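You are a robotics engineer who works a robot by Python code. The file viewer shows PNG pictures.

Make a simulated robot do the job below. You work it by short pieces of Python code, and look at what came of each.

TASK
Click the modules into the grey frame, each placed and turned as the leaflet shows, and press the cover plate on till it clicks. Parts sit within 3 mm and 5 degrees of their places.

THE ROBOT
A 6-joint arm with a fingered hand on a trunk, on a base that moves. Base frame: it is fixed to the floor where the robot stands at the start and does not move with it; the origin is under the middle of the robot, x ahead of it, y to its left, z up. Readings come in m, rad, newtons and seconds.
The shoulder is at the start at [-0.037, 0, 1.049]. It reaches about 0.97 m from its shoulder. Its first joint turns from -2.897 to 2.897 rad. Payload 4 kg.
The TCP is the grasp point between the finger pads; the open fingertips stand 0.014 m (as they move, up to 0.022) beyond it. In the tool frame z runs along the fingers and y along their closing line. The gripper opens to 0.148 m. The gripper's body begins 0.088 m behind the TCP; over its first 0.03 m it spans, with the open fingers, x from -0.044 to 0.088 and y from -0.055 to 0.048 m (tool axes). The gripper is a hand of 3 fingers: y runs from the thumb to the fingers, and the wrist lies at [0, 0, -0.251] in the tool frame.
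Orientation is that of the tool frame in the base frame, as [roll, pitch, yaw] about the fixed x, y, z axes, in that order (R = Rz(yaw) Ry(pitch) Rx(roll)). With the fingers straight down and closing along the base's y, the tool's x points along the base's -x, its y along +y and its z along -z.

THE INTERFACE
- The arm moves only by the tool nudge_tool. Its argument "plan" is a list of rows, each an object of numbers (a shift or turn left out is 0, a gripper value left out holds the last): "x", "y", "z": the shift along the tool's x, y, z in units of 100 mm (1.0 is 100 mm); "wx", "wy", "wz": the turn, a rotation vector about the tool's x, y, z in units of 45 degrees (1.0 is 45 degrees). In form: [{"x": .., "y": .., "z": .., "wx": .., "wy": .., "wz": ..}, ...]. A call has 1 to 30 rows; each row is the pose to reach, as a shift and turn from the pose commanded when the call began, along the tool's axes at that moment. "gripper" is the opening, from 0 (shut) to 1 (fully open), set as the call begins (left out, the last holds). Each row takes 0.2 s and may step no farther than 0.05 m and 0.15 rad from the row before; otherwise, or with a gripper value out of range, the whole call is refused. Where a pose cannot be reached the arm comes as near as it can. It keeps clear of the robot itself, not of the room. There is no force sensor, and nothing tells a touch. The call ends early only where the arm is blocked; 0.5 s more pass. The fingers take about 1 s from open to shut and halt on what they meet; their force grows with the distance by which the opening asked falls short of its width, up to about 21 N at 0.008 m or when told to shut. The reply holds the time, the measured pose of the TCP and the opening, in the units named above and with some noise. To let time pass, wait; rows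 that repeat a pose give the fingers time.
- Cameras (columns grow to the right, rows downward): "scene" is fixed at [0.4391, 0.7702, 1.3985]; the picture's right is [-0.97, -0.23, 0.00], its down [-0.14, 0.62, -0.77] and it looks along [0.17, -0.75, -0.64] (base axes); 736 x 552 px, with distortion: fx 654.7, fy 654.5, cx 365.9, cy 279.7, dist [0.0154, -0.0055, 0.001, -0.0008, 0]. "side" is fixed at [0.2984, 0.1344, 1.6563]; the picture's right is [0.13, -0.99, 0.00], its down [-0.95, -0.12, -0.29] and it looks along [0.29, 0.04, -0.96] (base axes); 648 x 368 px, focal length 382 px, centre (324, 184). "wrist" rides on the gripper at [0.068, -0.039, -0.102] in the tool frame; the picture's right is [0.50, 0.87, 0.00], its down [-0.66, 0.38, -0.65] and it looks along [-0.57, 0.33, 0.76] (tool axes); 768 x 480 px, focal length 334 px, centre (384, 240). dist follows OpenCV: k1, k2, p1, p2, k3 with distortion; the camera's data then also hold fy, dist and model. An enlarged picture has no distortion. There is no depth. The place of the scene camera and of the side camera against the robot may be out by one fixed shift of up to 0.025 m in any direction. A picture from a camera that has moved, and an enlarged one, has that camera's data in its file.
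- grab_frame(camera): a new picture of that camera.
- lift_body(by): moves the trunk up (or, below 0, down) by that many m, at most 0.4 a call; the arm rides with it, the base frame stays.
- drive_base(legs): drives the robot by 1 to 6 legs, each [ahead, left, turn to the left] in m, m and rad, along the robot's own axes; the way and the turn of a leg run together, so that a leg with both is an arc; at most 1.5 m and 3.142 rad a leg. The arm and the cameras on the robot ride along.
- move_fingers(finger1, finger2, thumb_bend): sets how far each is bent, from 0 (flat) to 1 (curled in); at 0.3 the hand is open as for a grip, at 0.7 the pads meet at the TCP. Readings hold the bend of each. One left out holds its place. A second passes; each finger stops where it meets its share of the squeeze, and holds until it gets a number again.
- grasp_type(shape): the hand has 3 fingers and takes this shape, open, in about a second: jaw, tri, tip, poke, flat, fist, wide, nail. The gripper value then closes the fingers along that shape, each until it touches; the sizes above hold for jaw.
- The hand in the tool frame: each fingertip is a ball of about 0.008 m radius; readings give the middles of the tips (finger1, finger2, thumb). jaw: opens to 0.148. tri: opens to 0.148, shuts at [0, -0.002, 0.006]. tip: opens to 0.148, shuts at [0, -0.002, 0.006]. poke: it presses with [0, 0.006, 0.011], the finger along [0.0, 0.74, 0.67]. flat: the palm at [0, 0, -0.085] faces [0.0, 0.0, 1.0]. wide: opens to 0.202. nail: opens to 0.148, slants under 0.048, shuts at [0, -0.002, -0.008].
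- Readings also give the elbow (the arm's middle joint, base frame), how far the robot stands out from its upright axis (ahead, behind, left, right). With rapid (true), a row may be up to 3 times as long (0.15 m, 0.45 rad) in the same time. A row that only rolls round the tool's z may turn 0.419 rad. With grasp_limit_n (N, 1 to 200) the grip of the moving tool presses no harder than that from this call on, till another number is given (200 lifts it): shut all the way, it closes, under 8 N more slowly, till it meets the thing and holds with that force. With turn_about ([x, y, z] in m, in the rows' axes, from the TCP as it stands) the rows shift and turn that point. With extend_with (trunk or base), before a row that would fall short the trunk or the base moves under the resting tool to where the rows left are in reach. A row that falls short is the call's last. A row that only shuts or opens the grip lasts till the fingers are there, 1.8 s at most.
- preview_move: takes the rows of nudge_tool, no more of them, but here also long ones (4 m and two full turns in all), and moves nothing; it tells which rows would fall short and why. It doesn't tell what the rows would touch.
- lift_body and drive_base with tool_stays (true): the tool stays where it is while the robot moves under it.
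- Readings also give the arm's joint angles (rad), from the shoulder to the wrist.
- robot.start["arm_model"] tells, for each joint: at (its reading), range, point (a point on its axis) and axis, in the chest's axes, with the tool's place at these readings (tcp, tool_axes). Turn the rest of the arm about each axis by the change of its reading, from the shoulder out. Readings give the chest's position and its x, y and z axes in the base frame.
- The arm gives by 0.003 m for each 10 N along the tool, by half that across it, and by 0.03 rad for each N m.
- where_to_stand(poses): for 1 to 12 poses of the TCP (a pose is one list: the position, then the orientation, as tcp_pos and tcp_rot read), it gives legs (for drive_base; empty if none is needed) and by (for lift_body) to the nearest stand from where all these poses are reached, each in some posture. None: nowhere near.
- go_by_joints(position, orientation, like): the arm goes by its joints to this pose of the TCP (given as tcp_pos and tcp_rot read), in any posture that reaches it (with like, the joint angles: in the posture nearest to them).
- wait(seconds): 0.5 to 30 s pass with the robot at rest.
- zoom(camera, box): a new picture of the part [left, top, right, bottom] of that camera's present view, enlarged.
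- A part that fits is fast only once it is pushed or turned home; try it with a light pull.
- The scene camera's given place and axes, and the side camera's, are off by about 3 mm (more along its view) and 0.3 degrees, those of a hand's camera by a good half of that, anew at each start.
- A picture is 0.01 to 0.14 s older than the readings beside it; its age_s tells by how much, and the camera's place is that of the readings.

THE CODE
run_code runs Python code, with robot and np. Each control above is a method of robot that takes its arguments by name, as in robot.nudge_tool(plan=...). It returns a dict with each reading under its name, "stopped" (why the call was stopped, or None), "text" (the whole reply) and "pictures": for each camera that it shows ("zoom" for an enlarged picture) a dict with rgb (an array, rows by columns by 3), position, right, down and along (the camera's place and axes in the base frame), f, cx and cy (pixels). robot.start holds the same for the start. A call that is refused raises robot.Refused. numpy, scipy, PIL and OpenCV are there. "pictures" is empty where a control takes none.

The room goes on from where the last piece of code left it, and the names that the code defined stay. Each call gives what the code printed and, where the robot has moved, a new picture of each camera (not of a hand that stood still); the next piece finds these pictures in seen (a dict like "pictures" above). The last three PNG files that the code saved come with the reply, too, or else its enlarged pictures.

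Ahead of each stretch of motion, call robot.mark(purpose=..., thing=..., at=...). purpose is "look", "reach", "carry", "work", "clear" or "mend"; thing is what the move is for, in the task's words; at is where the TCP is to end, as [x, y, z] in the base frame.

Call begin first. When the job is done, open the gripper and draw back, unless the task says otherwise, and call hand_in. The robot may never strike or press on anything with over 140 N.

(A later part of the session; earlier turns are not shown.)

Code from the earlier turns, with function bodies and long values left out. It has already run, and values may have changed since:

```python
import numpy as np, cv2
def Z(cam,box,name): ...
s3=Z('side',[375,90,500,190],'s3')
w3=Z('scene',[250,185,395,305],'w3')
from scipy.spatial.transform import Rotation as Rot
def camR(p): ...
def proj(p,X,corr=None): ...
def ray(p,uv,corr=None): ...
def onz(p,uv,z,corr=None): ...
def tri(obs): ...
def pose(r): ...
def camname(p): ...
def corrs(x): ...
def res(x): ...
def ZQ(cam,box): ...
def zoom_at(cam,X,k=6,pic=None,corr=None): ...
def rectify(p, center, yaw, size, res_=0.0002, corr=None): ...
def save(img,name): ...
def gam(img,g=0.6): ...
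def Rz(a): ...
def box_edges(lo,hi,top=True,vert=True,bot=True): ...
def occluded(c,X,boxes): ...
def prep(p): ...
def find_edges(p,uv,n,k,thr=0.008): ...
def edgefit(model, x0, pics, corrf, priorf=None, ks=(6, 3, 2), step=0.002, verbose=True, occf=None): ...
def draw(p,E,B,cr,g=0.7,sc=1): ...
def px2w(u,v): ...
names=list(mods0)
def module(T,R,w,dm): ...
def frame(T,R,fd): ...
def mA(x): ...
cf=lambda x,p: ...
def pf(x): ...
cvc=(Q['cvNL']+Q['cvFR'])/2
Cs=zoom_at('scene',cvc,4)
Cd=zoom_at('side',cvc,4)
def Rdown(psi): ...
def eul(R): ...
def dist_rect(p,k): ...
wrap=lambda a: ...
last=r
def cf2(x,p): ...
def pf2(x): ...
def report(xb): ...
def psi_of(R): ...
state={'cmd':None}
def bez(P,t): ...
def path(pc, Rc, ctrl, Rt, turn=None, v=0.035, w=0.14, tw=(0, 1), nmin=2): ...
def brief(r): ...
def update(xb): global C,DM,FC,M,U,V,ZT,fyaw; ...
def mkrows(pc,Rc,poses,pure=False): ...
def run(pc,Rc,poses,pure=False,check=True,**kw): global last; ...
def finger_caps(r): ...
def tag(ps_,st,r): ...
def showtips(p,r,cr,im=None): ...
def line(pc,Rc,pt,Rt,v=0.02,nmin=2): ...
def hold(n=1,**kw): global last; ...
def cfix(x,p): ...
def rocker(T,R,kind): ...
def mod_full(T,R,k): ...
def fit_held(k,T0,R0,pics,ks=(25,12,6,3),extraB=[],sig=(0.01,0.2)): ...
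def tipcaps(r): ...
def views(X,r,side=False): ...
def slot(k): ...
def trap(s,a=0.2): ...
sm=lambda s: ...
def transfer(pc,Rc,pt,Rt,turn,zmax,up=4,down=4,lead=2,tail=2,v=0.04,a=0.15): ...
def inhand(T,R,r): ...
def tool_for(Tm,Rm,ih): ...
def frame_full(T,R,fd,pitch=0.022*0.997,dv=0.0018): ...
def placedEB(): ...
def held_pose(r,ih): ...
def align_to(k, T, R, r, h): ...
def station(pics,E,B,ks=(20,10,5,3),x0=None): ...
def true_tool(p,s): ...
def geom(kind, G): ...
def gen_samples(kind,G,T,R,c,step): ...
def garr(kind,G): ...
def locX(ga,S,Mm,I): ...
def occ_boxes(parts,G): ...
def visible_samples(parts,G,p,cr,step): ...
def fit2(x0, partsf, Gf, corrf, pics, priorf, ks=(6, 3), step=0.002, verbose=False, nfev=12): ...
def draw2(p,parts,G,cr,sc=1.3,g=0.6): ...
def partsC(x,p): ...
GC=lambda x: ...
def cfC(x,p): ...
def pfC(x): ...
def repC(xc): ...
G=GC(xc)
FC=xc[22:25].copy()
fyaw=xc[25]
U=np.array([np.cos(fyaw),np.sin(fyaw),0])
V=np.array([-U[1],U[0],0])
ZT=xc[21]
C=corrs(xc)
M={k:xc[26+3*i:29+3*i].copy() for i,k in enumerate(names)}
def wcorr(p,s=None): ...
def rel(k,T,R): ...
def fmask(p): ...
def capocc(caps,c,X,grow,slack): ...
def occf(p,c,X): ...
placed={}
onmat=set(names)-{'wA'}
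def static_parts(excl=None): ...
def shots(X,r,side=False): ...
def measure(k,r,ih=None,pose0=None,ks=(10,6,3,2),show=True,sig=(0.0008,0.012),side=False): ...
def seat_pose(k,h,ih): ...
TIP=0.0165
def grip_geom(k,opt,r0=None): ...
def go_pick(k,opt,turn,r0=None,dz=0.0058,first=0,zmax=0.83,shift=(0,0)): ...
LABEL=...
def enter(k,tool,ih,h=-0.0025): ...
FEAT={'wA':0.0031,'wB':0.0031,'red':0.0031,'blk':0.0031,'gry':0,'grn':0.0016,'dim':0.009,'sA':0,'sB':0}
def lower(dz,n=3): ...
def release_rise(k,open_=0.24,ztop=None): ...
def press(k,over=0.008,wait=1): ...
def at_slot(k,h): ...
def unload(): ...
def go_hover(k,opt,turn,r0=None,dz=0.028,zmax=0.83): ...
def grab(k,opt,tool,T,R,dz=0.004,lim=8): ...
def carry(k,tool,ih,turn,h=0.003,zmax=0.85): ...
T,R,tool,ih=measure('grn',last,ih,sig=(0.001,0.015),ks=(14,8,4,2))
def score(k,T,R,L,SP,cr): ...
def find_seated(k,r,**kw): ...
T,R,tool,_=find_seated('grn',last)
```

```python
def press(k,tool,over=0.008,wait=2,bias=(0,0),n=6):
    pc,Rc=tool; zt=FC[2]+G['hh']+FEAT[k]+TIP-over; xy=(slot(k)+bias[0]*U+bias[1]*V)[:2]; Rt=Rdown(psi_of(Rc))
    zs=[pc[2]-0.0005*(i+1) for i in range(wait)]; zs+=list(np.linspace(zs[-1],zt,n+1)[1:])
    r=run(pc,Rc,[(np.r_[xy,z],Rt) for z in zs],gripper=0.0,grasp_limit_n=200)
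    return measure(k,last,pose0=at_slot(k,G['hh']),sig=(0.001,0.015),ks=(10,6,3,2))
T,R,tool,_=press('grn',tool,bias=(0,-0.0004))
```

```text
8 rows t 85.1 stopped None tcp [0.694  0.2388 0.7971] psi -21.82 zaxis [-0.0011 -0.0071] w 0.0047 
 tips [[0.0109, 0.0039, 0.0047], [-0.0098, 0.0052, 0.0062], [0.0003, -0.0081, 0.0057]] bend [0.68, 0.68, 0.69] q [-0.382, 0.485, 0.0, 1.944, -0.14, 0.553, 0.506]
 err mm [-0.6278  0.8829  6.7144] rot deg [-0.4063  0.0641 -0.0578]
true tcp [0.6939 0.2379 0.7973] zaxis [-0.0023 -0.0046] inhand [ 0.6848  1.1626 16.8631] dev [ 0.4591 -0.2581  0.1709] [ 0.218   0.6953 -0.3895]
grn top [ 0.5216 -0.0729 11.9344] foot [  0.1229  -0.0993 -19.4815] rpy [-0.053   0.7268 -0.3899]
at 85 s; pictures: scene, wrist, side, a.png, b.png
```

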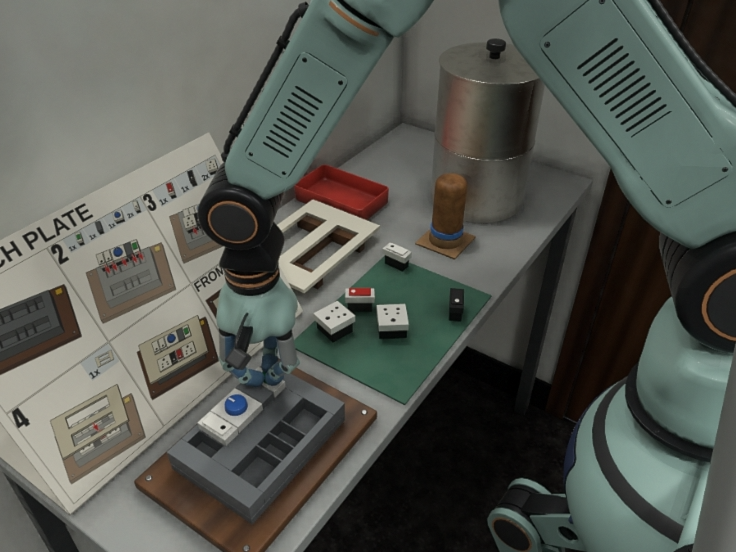

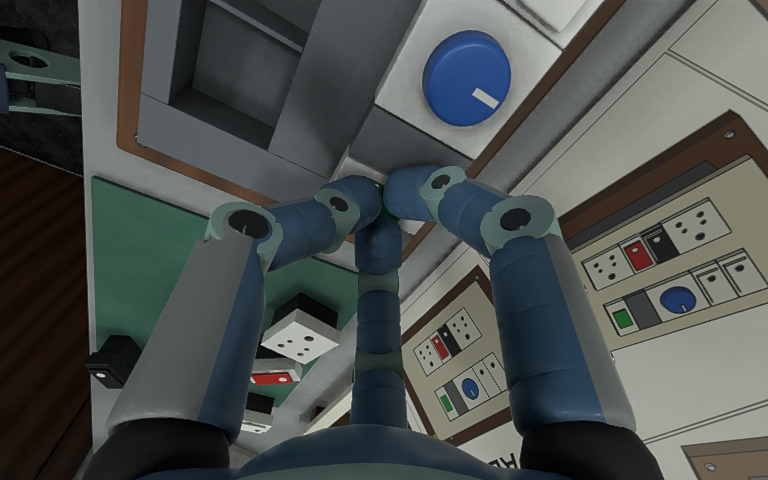

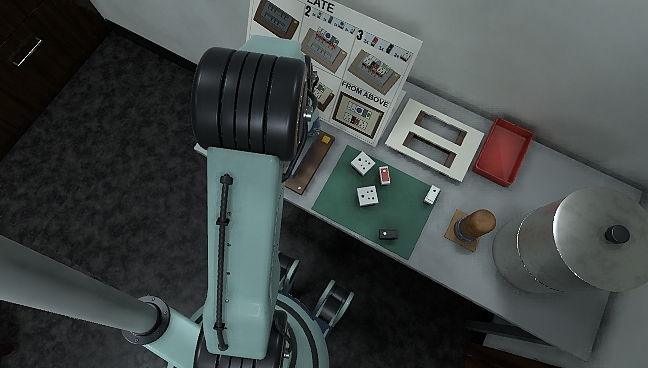

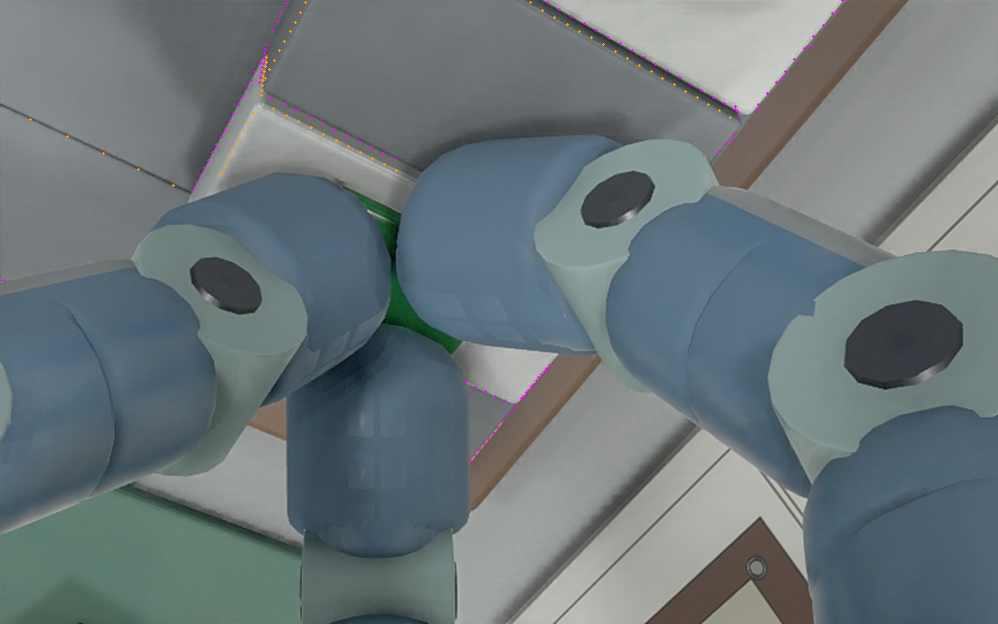

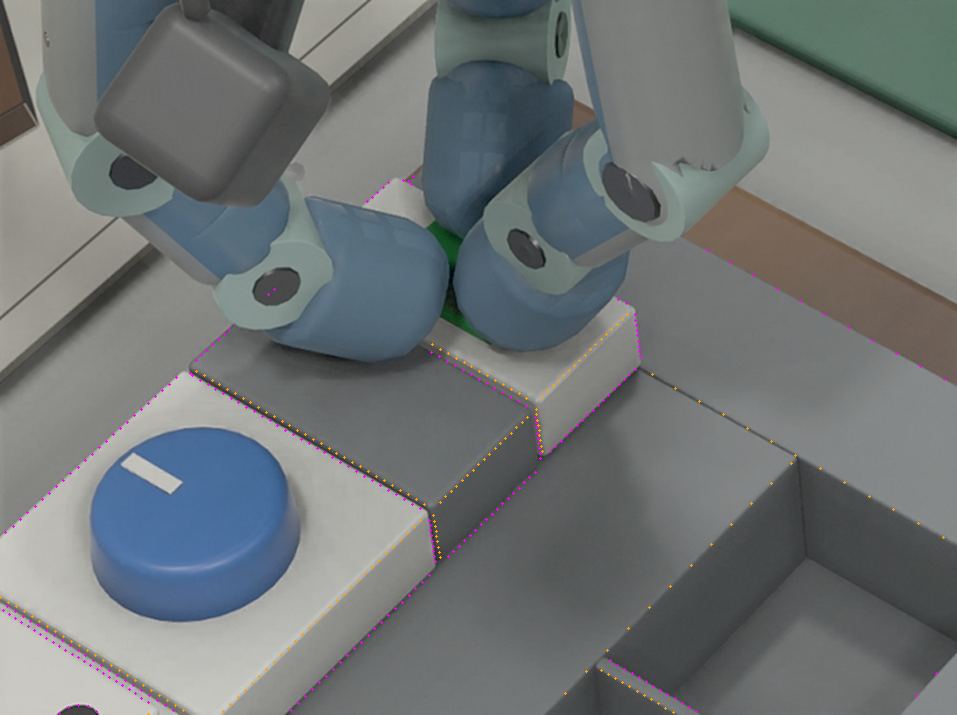

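```python
r=lower(0.003,1)
placed['grn']=at_slot('grn',G['hh'])
print(grip_geom('wB',0),grip_geom('wB',2))
pc,Rc=state['cmd']; robot.mark(purpose='clear',thing='green lamp module',at=[float(v) for v in pc+[0,0,0.018]])
r=run(pc,Rc,[(pc+[0,0,0.018],Rc)])
psi,tcp,op,cl=grip_geom('wB',0); pc,Rc=state['cmd']
ps=transfer(pc,Rc,np.r_[tcp,ZT+0.028],Rdown(psi),-3.2,0.83,up=3,down=5,lead=1,tail=1)
print(len(ps),robot.preview_move(plan=mkrows(pc,Rc,ps))['text'])
```

```text
1 rows t 85.6 stopped None tcp [0.694  0.2389 0.797 ] psi -21.82 zaxis [ 0.0007 -0.0078] w 0.0048 
 tips [[0.0109, 0.0039, 0.0047], [-0.0098, 0.0052, 0.0062], [0.0003, -0.0081, 0.0057]] bend [0.68, 0.68, 0.69] q [-0.384, 0.487, 0.0, 1.944, -0.143, 0.552, 0.511]
 err mm [-0.6278  0.9829  9.6144] rot deg [-0.4488 -0.0423 -0.0574]
(np.float64(2.7291277127019926), array([ 0.5989, -0.1069]), 0.222972972972973, {}) (np.float64(5.870720366291786), array([ 0.5815, -0.0993]), 0.222972972972973, {})
1 rows t 86.3 stopped None tcp [0.693  0.2386 0.8048] psi -21.88 zaxis [-0.0043 -0.0037] w 0.0036 
 tips [[0.0055, 0.0024, 0.0022], [-0.0059, 0.0023, 0.0038], [0.0, -0.0058, 0.0051]] bend [0.72, 0.71, 0.7] q [-0.384, 0.466, 0.0, 1.943, -0.133, 0.572, 0.499]
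 err mm [-1.6278  0.6829 -0.5856] rot deg [-0.2108  0.2444 -0.1158]
28 every row is in reach
fingertips at the last pose, as now bent (base frame): [[0.594, -0.112, 0.782], [0.598, -0.102, 0.78], [0.604, -0.11, 0.779]]
at 86 s; pictures: scene, wrist, side
```

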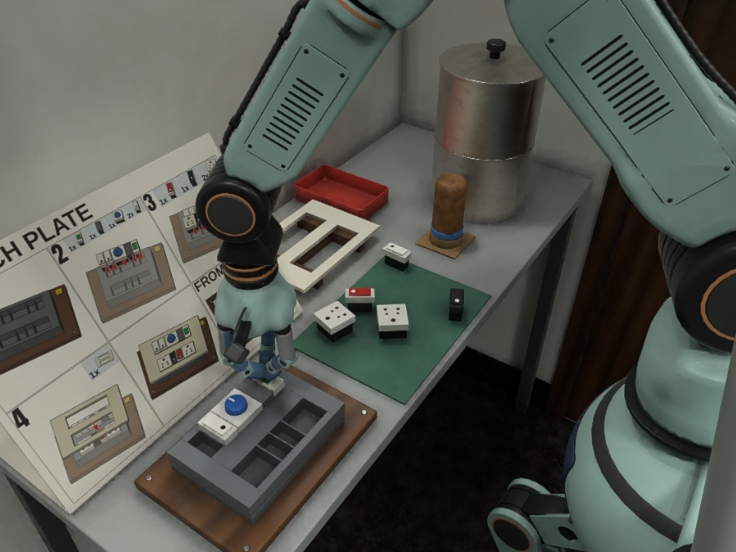

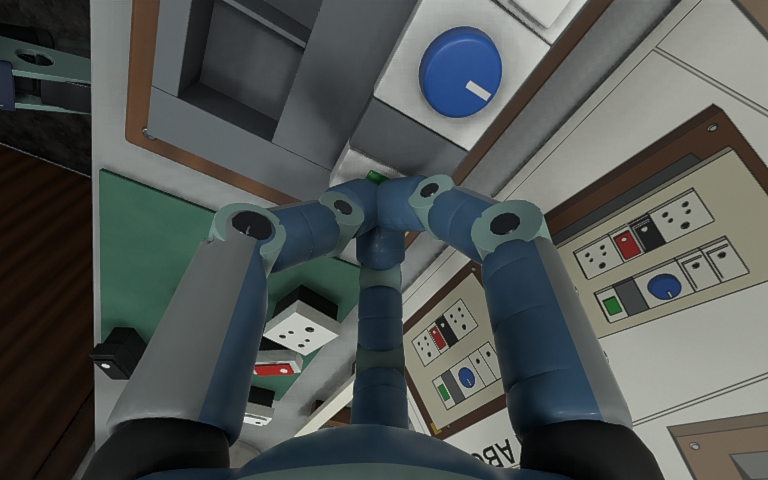

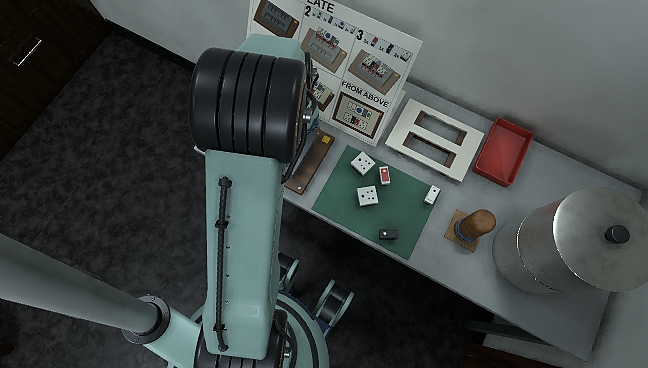

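```python
r=go_hover('wB',2,0.0)
T,R,tool,ih=measure('wB',last,pose0=(np.r_[M['wB'][:2],ZT],Rz(M['wB'][2])),show=False)
def check_frame(keys,cams=('scene','side'),show=True):
    L=[]
    for k in keys:
        L.append(zoom_at('scene',slot(k)+[0,0,0.008],8))
    if 'side' in cams: L.append(zoom_at('side',FC,4.5)); L.append(zoom_at('side',FC+0.035*U,6)); L.append(zoom_at('side',FC-0.035*U,6))
    L.append(zoom_at('scene',FC,3.4))
    for p in L: p['caps']=tipcaps(last)
    def pf_(x,p): return [('frame',FC,Rz(fyaw))]+[(k,slot(k)+[0,0,G['hh']]+Rz(fyaw)@x[6*i:6*i+3],Rz(fyaw)@Rot.from_rotvec(x[6*i+3:6*i+6]).as_matrix()) for i,k in enumerate(keys)]
    n=6*len(keys); cr=lambda x,p: C[camname(p)]+np.r_[x[n:n+3] if camname(p)=='scene' else x[n+3:n+6],0,0,0]
    sg=np.r_[np.tile([0.001]*3+[0.02]*3,len(keys)),[0.0002]*6]
    x,sd=fit2(np.zeros(n+6),pf_,lambda x:G,cr,L,lambda x:x/sg,ks=(8,4,2),step=0.0012)
    for i,k in enumerate(keys): print(k,(x[6*i:6*i+3]*1000).round(2),np.degrees(x[6*i+3:6*i+6]).round(2))
    if show:
        save(gam(zoom_at('scene',FC+0.01*U+[0,0,0.01],4.5)['rgb'],0.7),'c')
    return x
xf=check_frame(['wA','dim','gry','grn'])
```

```text
{} 0.222972972972973
15 rows t 89.6 stopped None tcp [ 0.5803 -0.0996  0.783 ] psi -23.31 zaxis [-0.0033 -0.0062] w 0.0315 
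 tips [[0.0206, 0.0126, 0.0064], [-0.0208, 0.0113, 0.0052], [-0.0002, -0.0252, 0.0059]] bend [0.61, 0.61, 0.61] q [0.386, 0.546, 0.0, 1.871, 0.115, 0.557, -0.443]
 err mm [-1.2037 -0.2701  0.5347] rot deg [-0.3544  0.1909  0.3247]
Traceback (most recent call last):
  File "code58", line 3, in <module>
    T,R,tool,ih=measure('wB',last,pose0=(np.r_[M['wB'][:2],ZT],Rz(M['wB'][2])),show=False)
                ~~~~~~~^^^^^^^^^^^^^^^^^^^^^^^^^^^^^^^^^^^^^^^^^^^^^^^^^^^^^^^^^^^^^^^^^^^
  File "code31", line 33, in measure
    s0,_=fit2(np.zeros(6),lambda x,p:SP,lambda x:G,lambda x,p:wcorr(p,x),L[:1],lambda x:x/sg0,ks=(7,4,2))
         ~~~~^^^^^^^^^^^^^^^^^^^^^^^^^^^^^^^^^^^^^^^^^^^^^^^^^^^^^^^^^^^^^^^^^^^^^^^^^^^^^^^^^^^^^^^^^^^^
  File "code29", line 102, in fit2
    Wt=np.concatenate([o[6] for _,O,_,_ in obs for o in O])
ValueError: need at least one array to concatenate
at 90 s; pictures: scene, wrist, side, 371_zoom.png, 372_zoom.png, 373_zoom.png
```

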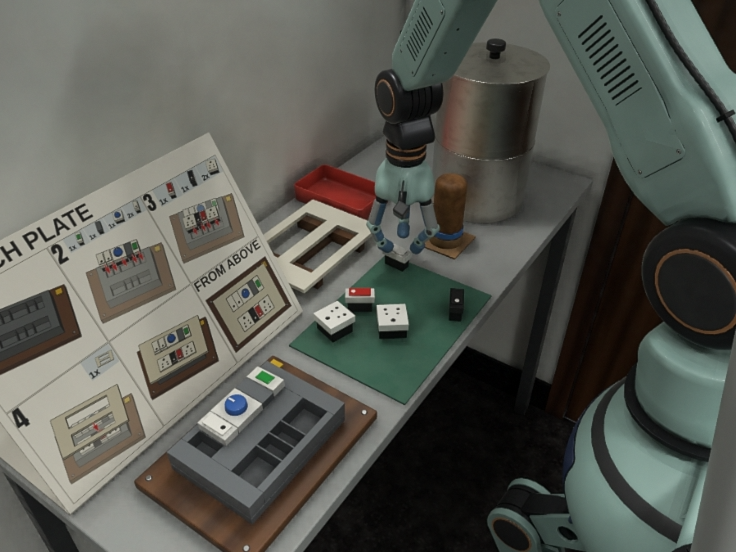

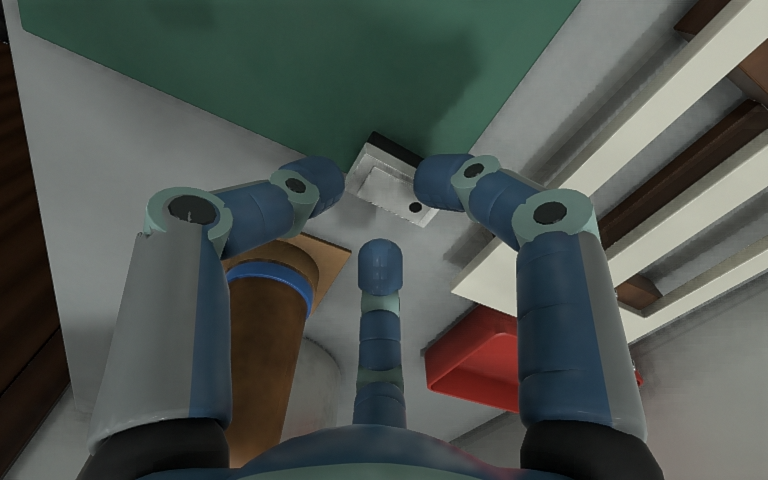

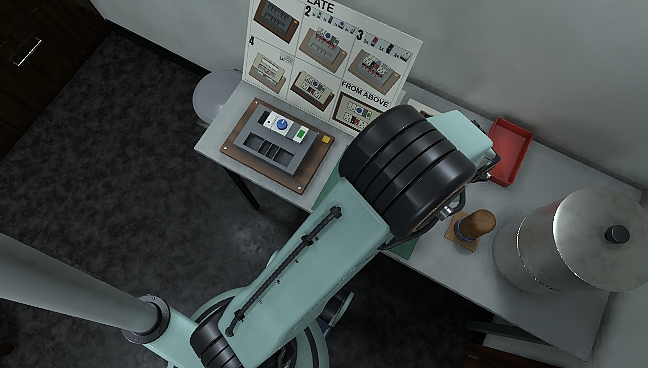

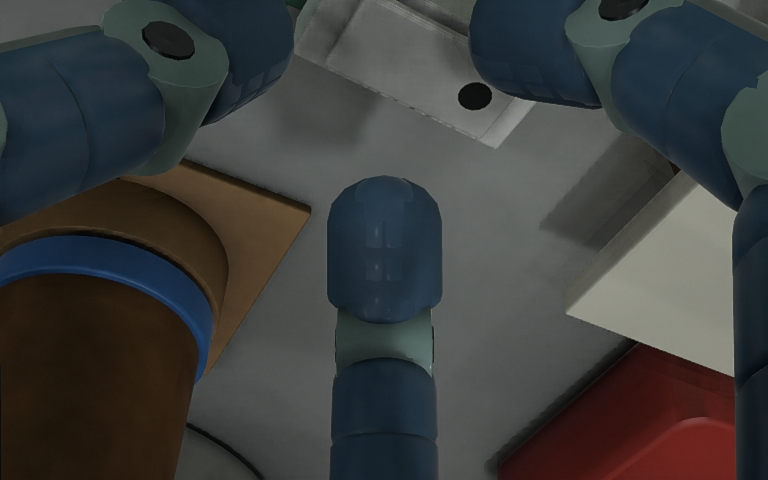

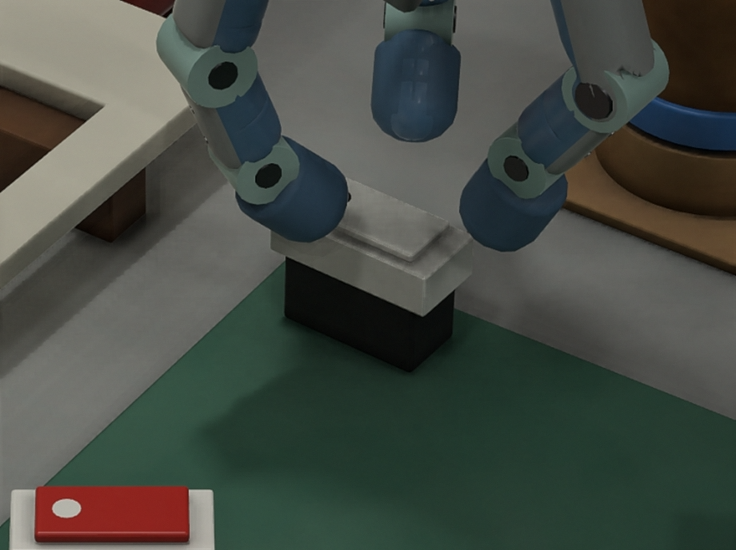

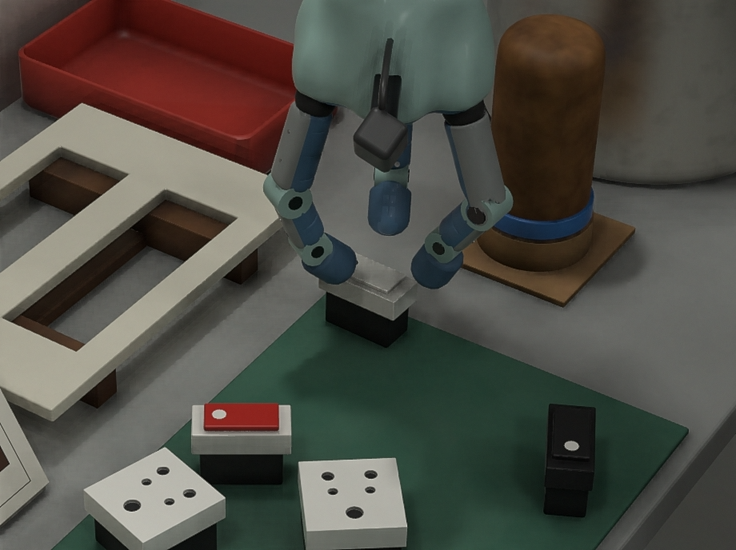

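```python
CK=['ca','cb','cpl','crw','ct','crho']; cg0=np.array([0.075,0.107,0.0462,0.0666,0.008,0.0006])
cv0=np.r_[cvc[:2]+[0.0029,0.0005],0.7485]
wfull=dict(robot.grab_frame(camera='wrist')['pictures']['wrist']); wz=ZQ('wrist',[440,0,768,340])
for p in (wfull,wz): p['caps']=tipcaps(last)
def Gcv(x): return {**G,**dict(zip(CK,x[4:10]))}
pcv=lambda x,p:[('cover',x[:3],Rz(x[3]))]+([('wB',np.r_[M['wB'][:2],ZT],Rz(M['wB'][2]))] if camname(p)=='wrist' else [])
crv=lambda x,p: wcorr(p,x[10:16]) if camname(p)=='wrist' else C[camname(p)]
x0=np.r_[cv0,fyaw,cg0,np.zeros(6)]; sg=np.r_[[0.005]*3,0.02,[0.002]*5,0.0003,[0.001]*3,[0.002]*3]
xv,sd=fit2(x0,pcv,Gcv,crv,[Cs,Cd,w3,s3],lambda x:(x-x0)/sg,ks=(14,8,4,2),verbose=True)
xv,sd=fit2(xv,pcv,Gcv,crv,[Cs,Cd,w3,s3,wfull,wz],lambda x:(x-x0)/sg,ks=(8,4,2),verbose=True)
print(xv[:3],np.degrees(xv[3]),xv[4:10]*1000,xv[10:])
G=Gcv(xv); CV=(xv[:3].copy(),Rz(xv[3])); cover_static=True
save(draw2(w3,pcv(xv,w3),G,crv(xv,w3)),'a'); save(draw2(wz,pcv(xv,wz),G,crv(xv,wz)),'b')
def static_parts(excl=None):
    return [('frame',FC,Rz(fyaw))]+[(k,np.r_[M[k][:2],ZT],Rz(M[k][2])) for k in names if k in onmat and k!=excl]+[(k,T,R) for k,(T,R) in placed.items() if k!=excl]+([('cover',*CV)] if cover_static and excl!='cover' else [])
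def check_frame(keys,cams=('scene','side'),show=True):
    L=[]
    for k in keys:
        L.append(zoom_at('scene',slot(k)+[0,0,0.008],8))
    if 'side' in cams: L.append(zoom_at('side',FC,4.5)); L.append(zoom_at('side',FC+0.035*U,6)); L.append(zoom_at('side',FC-0.035*U,6))
    L.append(zoom_at('scene',FC,3.4))
    for p in L: p['caps']=tipcaps(last)
    def pf_(x,p): return [('frame',FC,Rz(fyaw))]+[(k,slot(k)+[0,0,G['hh']]+Rz(fyaw)@x[6*i:6*i+3],Rz(fyaw)@Rot.from_rotvec(x[6*i+3:6*i+6]).as_matrix()) for i,k in enumerate(keys)]
    n=6*len(keys); cr=lambda x,p: C[camname(p)]+np.r_[x[n:n+3] if camname(p)=='scene' else x[n+3:n+6],0,0,0]
    sg=np.r_[np.tile([0.001]*3+[0.02]*3,len(keys)),[0.0002]*6]
    x,sd=fit2(np.zeros(n+6),pf_,lambda x:G,cr,L,lambda x:x/sg,ks=(8,4,2),step=0.0012)
    for i,k in enumerate(keys): print(k,(x[6*i:6*i+3]*1000).round(2),np.degrees(x[6*i+3:6*i+6]).round(2))
    if show:
        save(gam(zoom_at('scene',FC+0.01*U+[0,0,0.01],4.5)['rgb'],0.7),'c')
    return x
xf=check_frame(['wA','dim','gry','grn'])
T,R,tool,ih=measure('wB',last,pose0=(np.r_[M['wB'][:2],ZT],Rz(M['wB'][2])),show=False)
```

```text
k 14 n 1860 med 0.225
k 8 n 1875 med 0.204
k 4 n 1786 med 0.177
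k 2 n 1574 med 0.151
k 8 n 2421 med 0.23
k 4 n 2314 med 0.197
k 2 n 2040 med 0.162
[ 0.7441 -0.1039  0.7481] -21.554868140263327 [ 75.3432 107.1487  46.4296  66.794    6.9434   0.0512] [ 0.0002 -0.0011 -0.     -0.0002 -0.002  -0.0004]
wA [-0.22 -0.    0.22] [-0.68  0.46 -0.67]
dim [ 0.19 -0.    0.2 ] [-0.23  0.42 -0.05]
gry [-0.34  0.76  0.74] [-1.13  0.28 -0.6 ]
grn [1.2  0.7  1.97] [-0.98  3.2  -0.14]
true tcp [ 0.5825 -0.0993  0.7827] zaxis [-0.0014 -0.0061] inhand [-0.5823  8.853  28.5643] dev [ 0.2039 -0.3519 -0.3616] [ 0.2665  0.2196 -0.0599]
wB top [  27.4385 -466.3033  -14.4183] foot [  27.2731 -466.211   -45.8362] rpy [ -0.156   -0.3081 177.6917]
at 90 s; pictures: a.png, b.png, c.png
```

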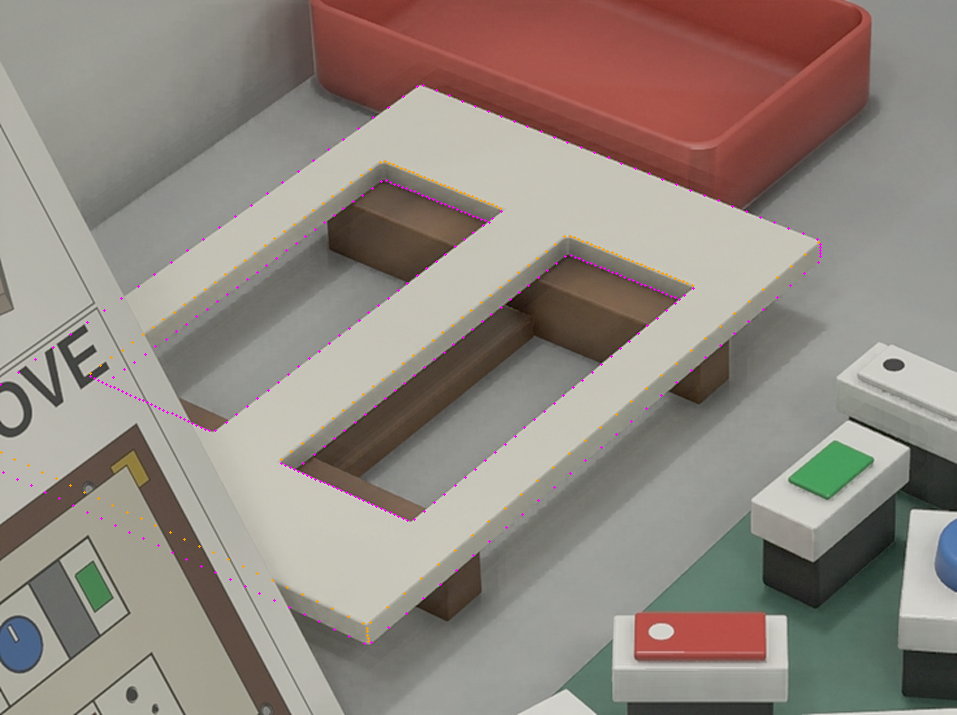

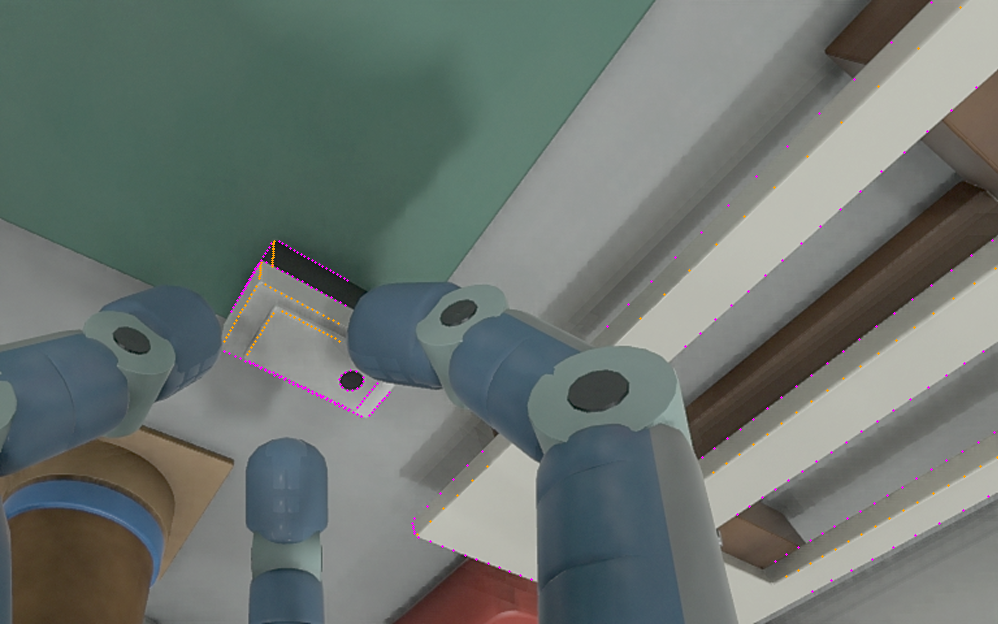

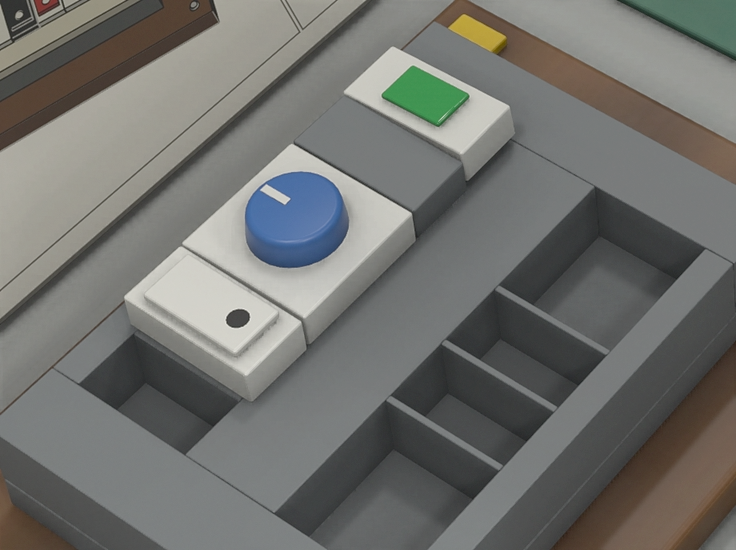

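```python
a=zoom_at('scene',slot('grn')+0.012*V+[0,0,0.008],9); b=zoom_at('side',slot('gry')+[0,0,0.008],9)
save(cv2.resize(gam(a['rgb'],0.55),None,fx=1.4,fy=1.4,interpolation=cv2.INTER_CUBIC),'a'); save(cv2.resize(gam(b['rgb'],0.6),None,fx=1.5,fy=1.5,interpolation=cv2.INTER_CUBIC),'b')
save(draw2(a,static_parts(),G,C['scene'],sc=1.4),'c')
```

```text
at 90 s; pictures: a.png, b.png, c.png
```

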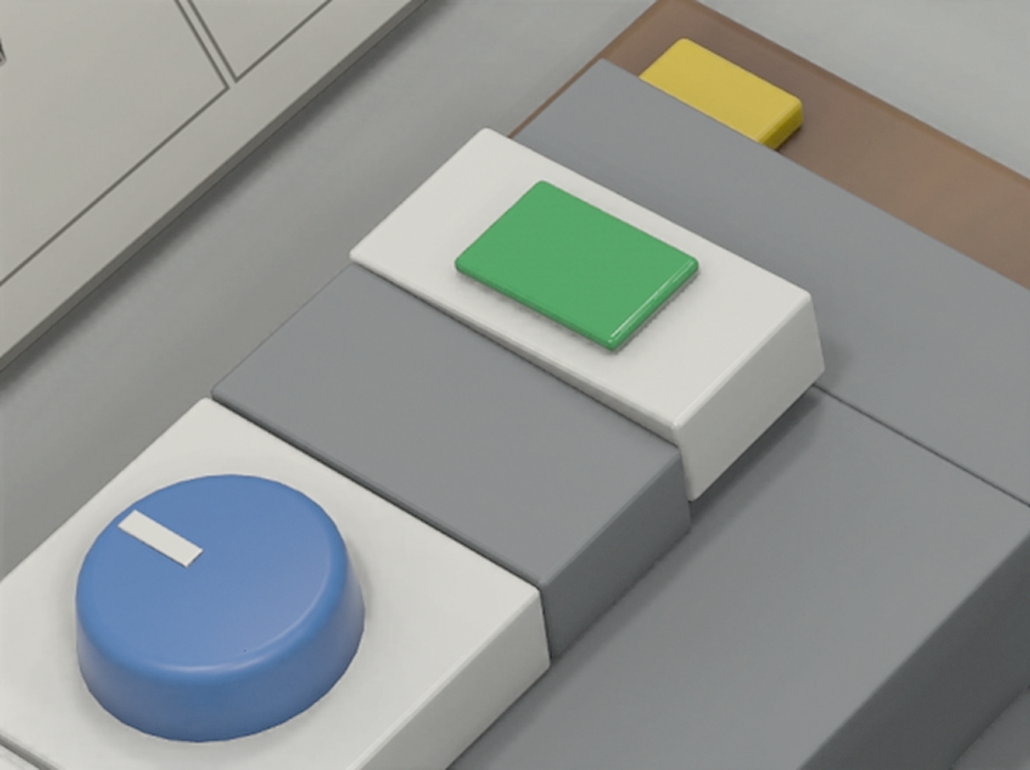

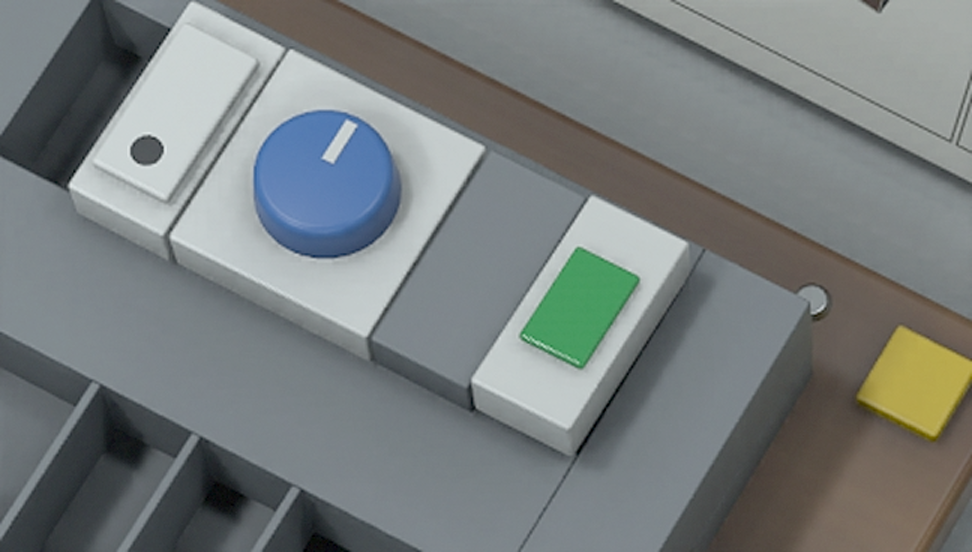

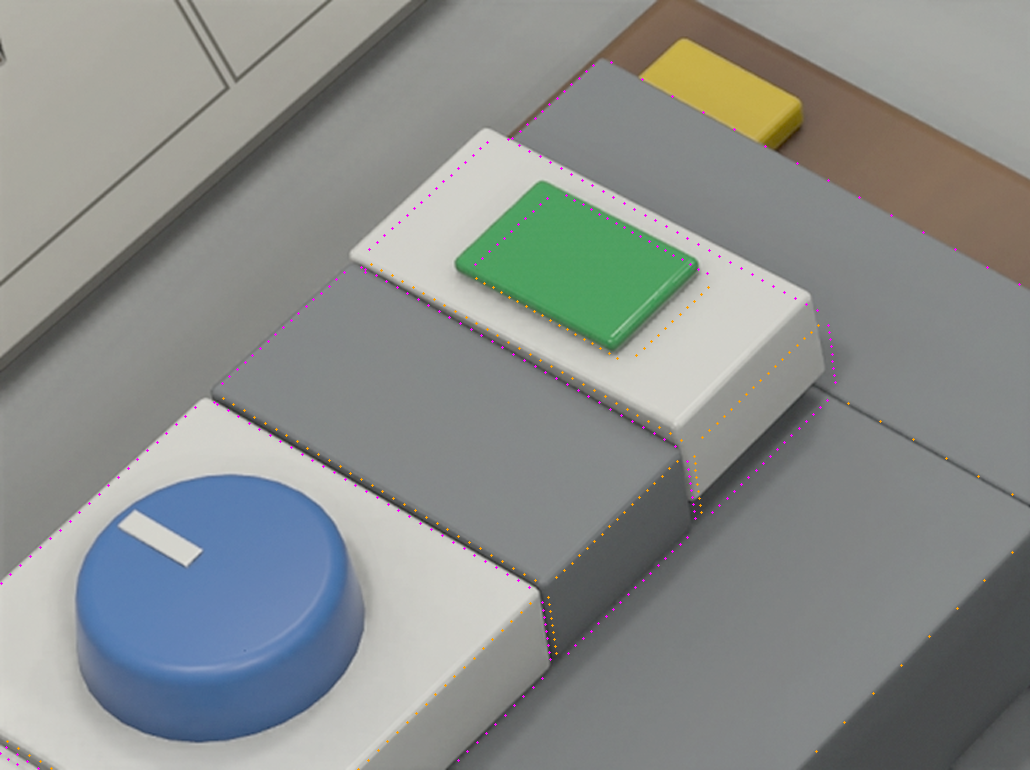

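```python
i=3; placed['grn']=(slot('grn')+[0,0,G['hh']]+Rz(fyaw)@xf[6*i:6*i+3],Rz(fyaw)@Rot.from_rotvec(xf[6*i+3:6*i+6]).as_matrix())
T,R,tool,ih=grab('wB',2,tool,T,R,dz=0.0052)
```

```text
4 rows t 90.7 stopped None tcp [ 0.5807 -0.1007  0.7612] psi -23.77 zaxis [-0.0051  0.0023] w 0.0315 
 tips [[0.0206, 0.0126, 0.0064], [-0.0208, 0.0113, 0.0052], [-0.0002, -0.0252, 0.0059]] bend [0.61, 0.61, 0.61] q [0.387, 0.597, 0.0, 1.857, 0.131, 0.529, -0.452]
 err mm [-1.0116 -1.0272  1.5347] rot deg [ 0.1289  0.2933 -0.0741]
t 91.9 stopped None tcp [ 0.5806 -0.1006  0.7614] psi -23.77 zaxis [-0.0051  0.0023] w 0.0225 
 tips [[0.0159, 0.0089, 0.0064], [-0.0173, 0.0092, 0.0056], [-0.0003, -0.0172, 0.0051]] bend [0.65, 0.64, 0.64] q [0.387, 0.597, 0.0, 1.859, 0.131, 0.529, -0.452]
true tcp [ 0.5824 -0.1     0.7612] zaxis [-0.0041  0.0014] inhand [-0.5059  9.1872  5.6741] dev [-0.7754 -0.3088  0.4081] [ 0.4338 -0.4131 -0.6104]
wB top [  27.8282 -466.9138  -13.0102] foot [  27.7897 -466.5163  -44.4261] rpy [ -0.7203  -0.1071 177.0833]
at 92 s; pictures: scene, wrist, side, a.png, b.png
```

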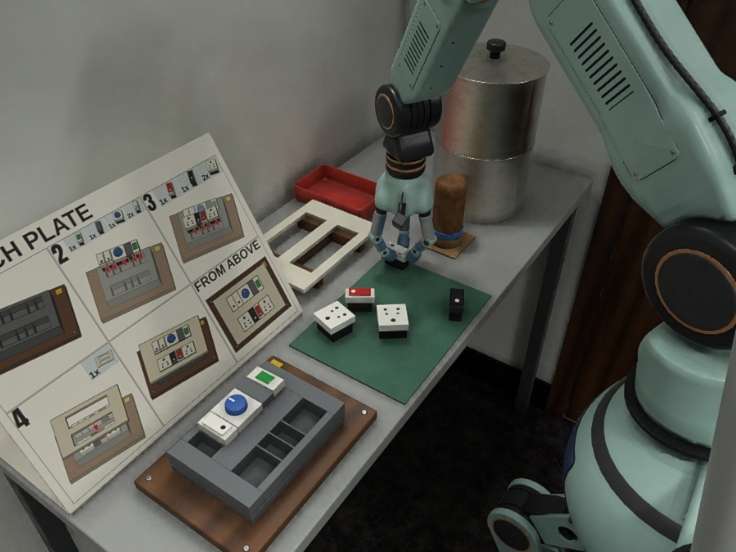

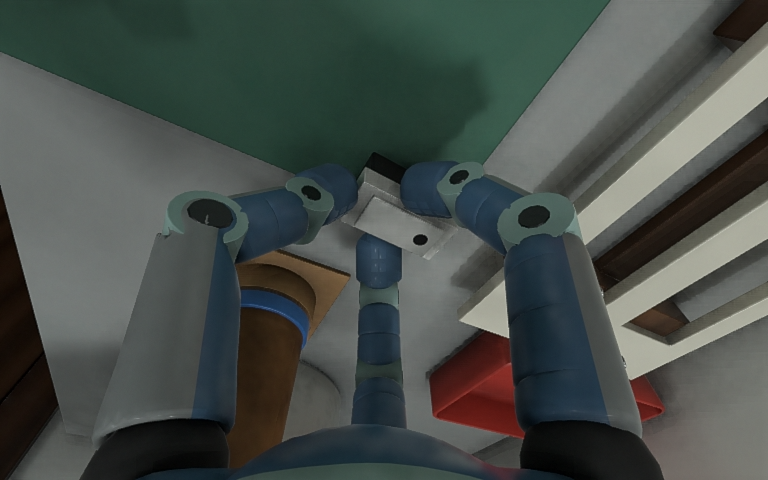

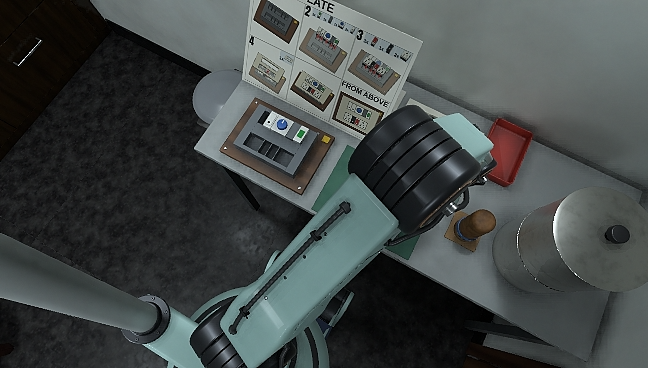

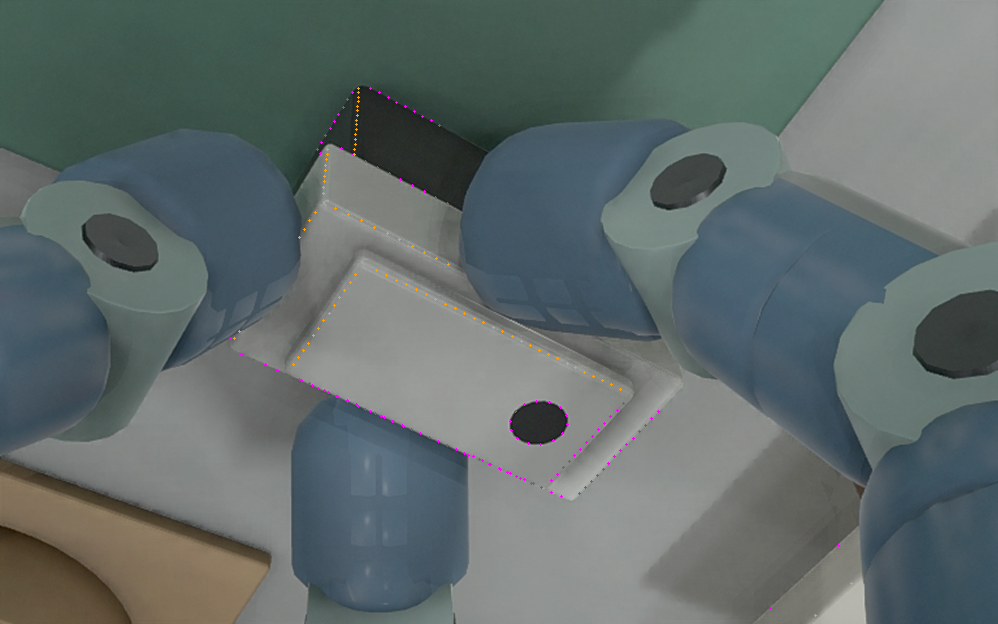

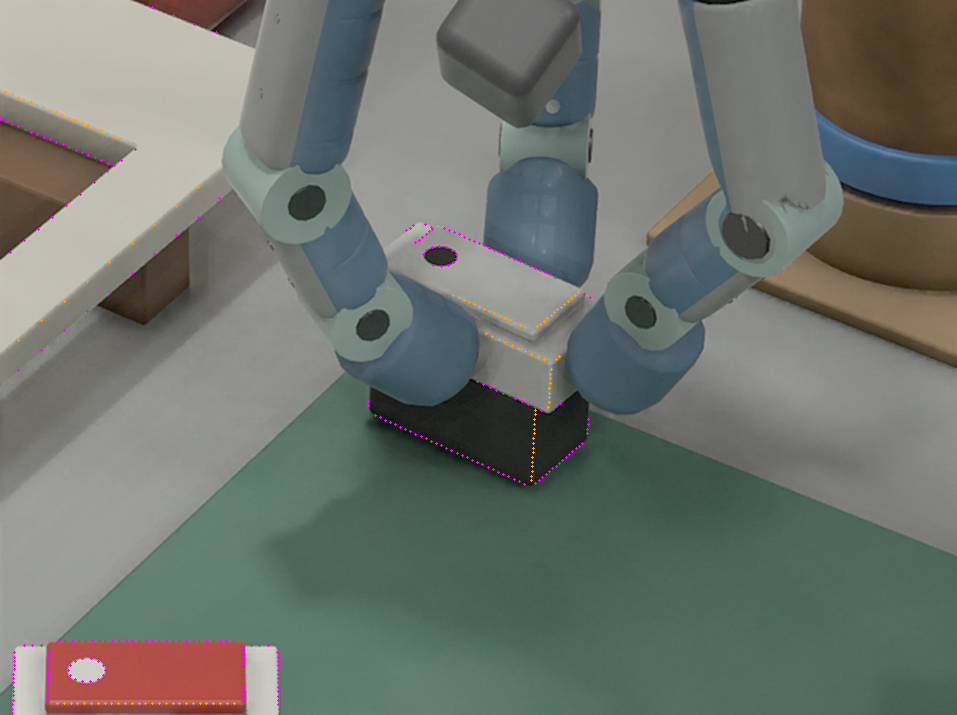

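```python
def carry(k,tool,ih,turn,h=0.003,zmax=0.85,lead=3,tail=5,a=0.15,up=6,down=8):
    onmat.discard(k)
    pt,Rt=seat_pose(k,h,ih); pt=pt+0.0
    robot.mark(purpose='carry',thing=LABEL[k],at=[float(v) for v in pt-[0,0,h+0.005]])
    ps=transfer(*tool,pt,Rt,turn,zmax,up=up,down=down,lead=lead,tail=tail,a=a)
    assert len(ps)<=30,len(ps)
    return run(*tool,ps)
r=carry('wB',tool,ih,3.2,h=0.004,lead=1,tail=4,a=0.1,up=5,down=7)
T,R,tool,ih=measure('wB',last,ih,sig=(0.001,0.015),ks=(14,8,4,2))
```

```text
30 rows t 98.2 stopped None tcp [0.7413 0.3358 0.8097] psi 158.96 zaxis [0.0084 0.0118] w 0.0225 
 tips [[0.0159, 0.0089, 0.0064], [-0.0159, 0.0099, 0.0059], [-0.0003, -0.0172, 0.0051]] bend [0.64, 0.64, 0.64] q [-0.567, 0.569, 0.0, 1.737, -0.138, 0.677, -2.48]
 err mm [-1.9463 -1.11    0.0691] rot deg [ 0.0369 -0.0784 -0.1837]
true tcp [0.7429 0.3365 0.8102] zaxis [0.0082 0.0119] inhand [-0.1782 10.1114  5.714 ] dev [-1.0251  0.0918 -0.1977] [ 0.1722 -1.1128  0.8249]
wB top [-1.1276 -0.8314 35.9361] foot [-0.5218 -0.518   4.525 ] rpy [ 0.5596 -1.111   0.6158]
at 98 s; pictures: scene, wrist, side, a.png, b.png
```

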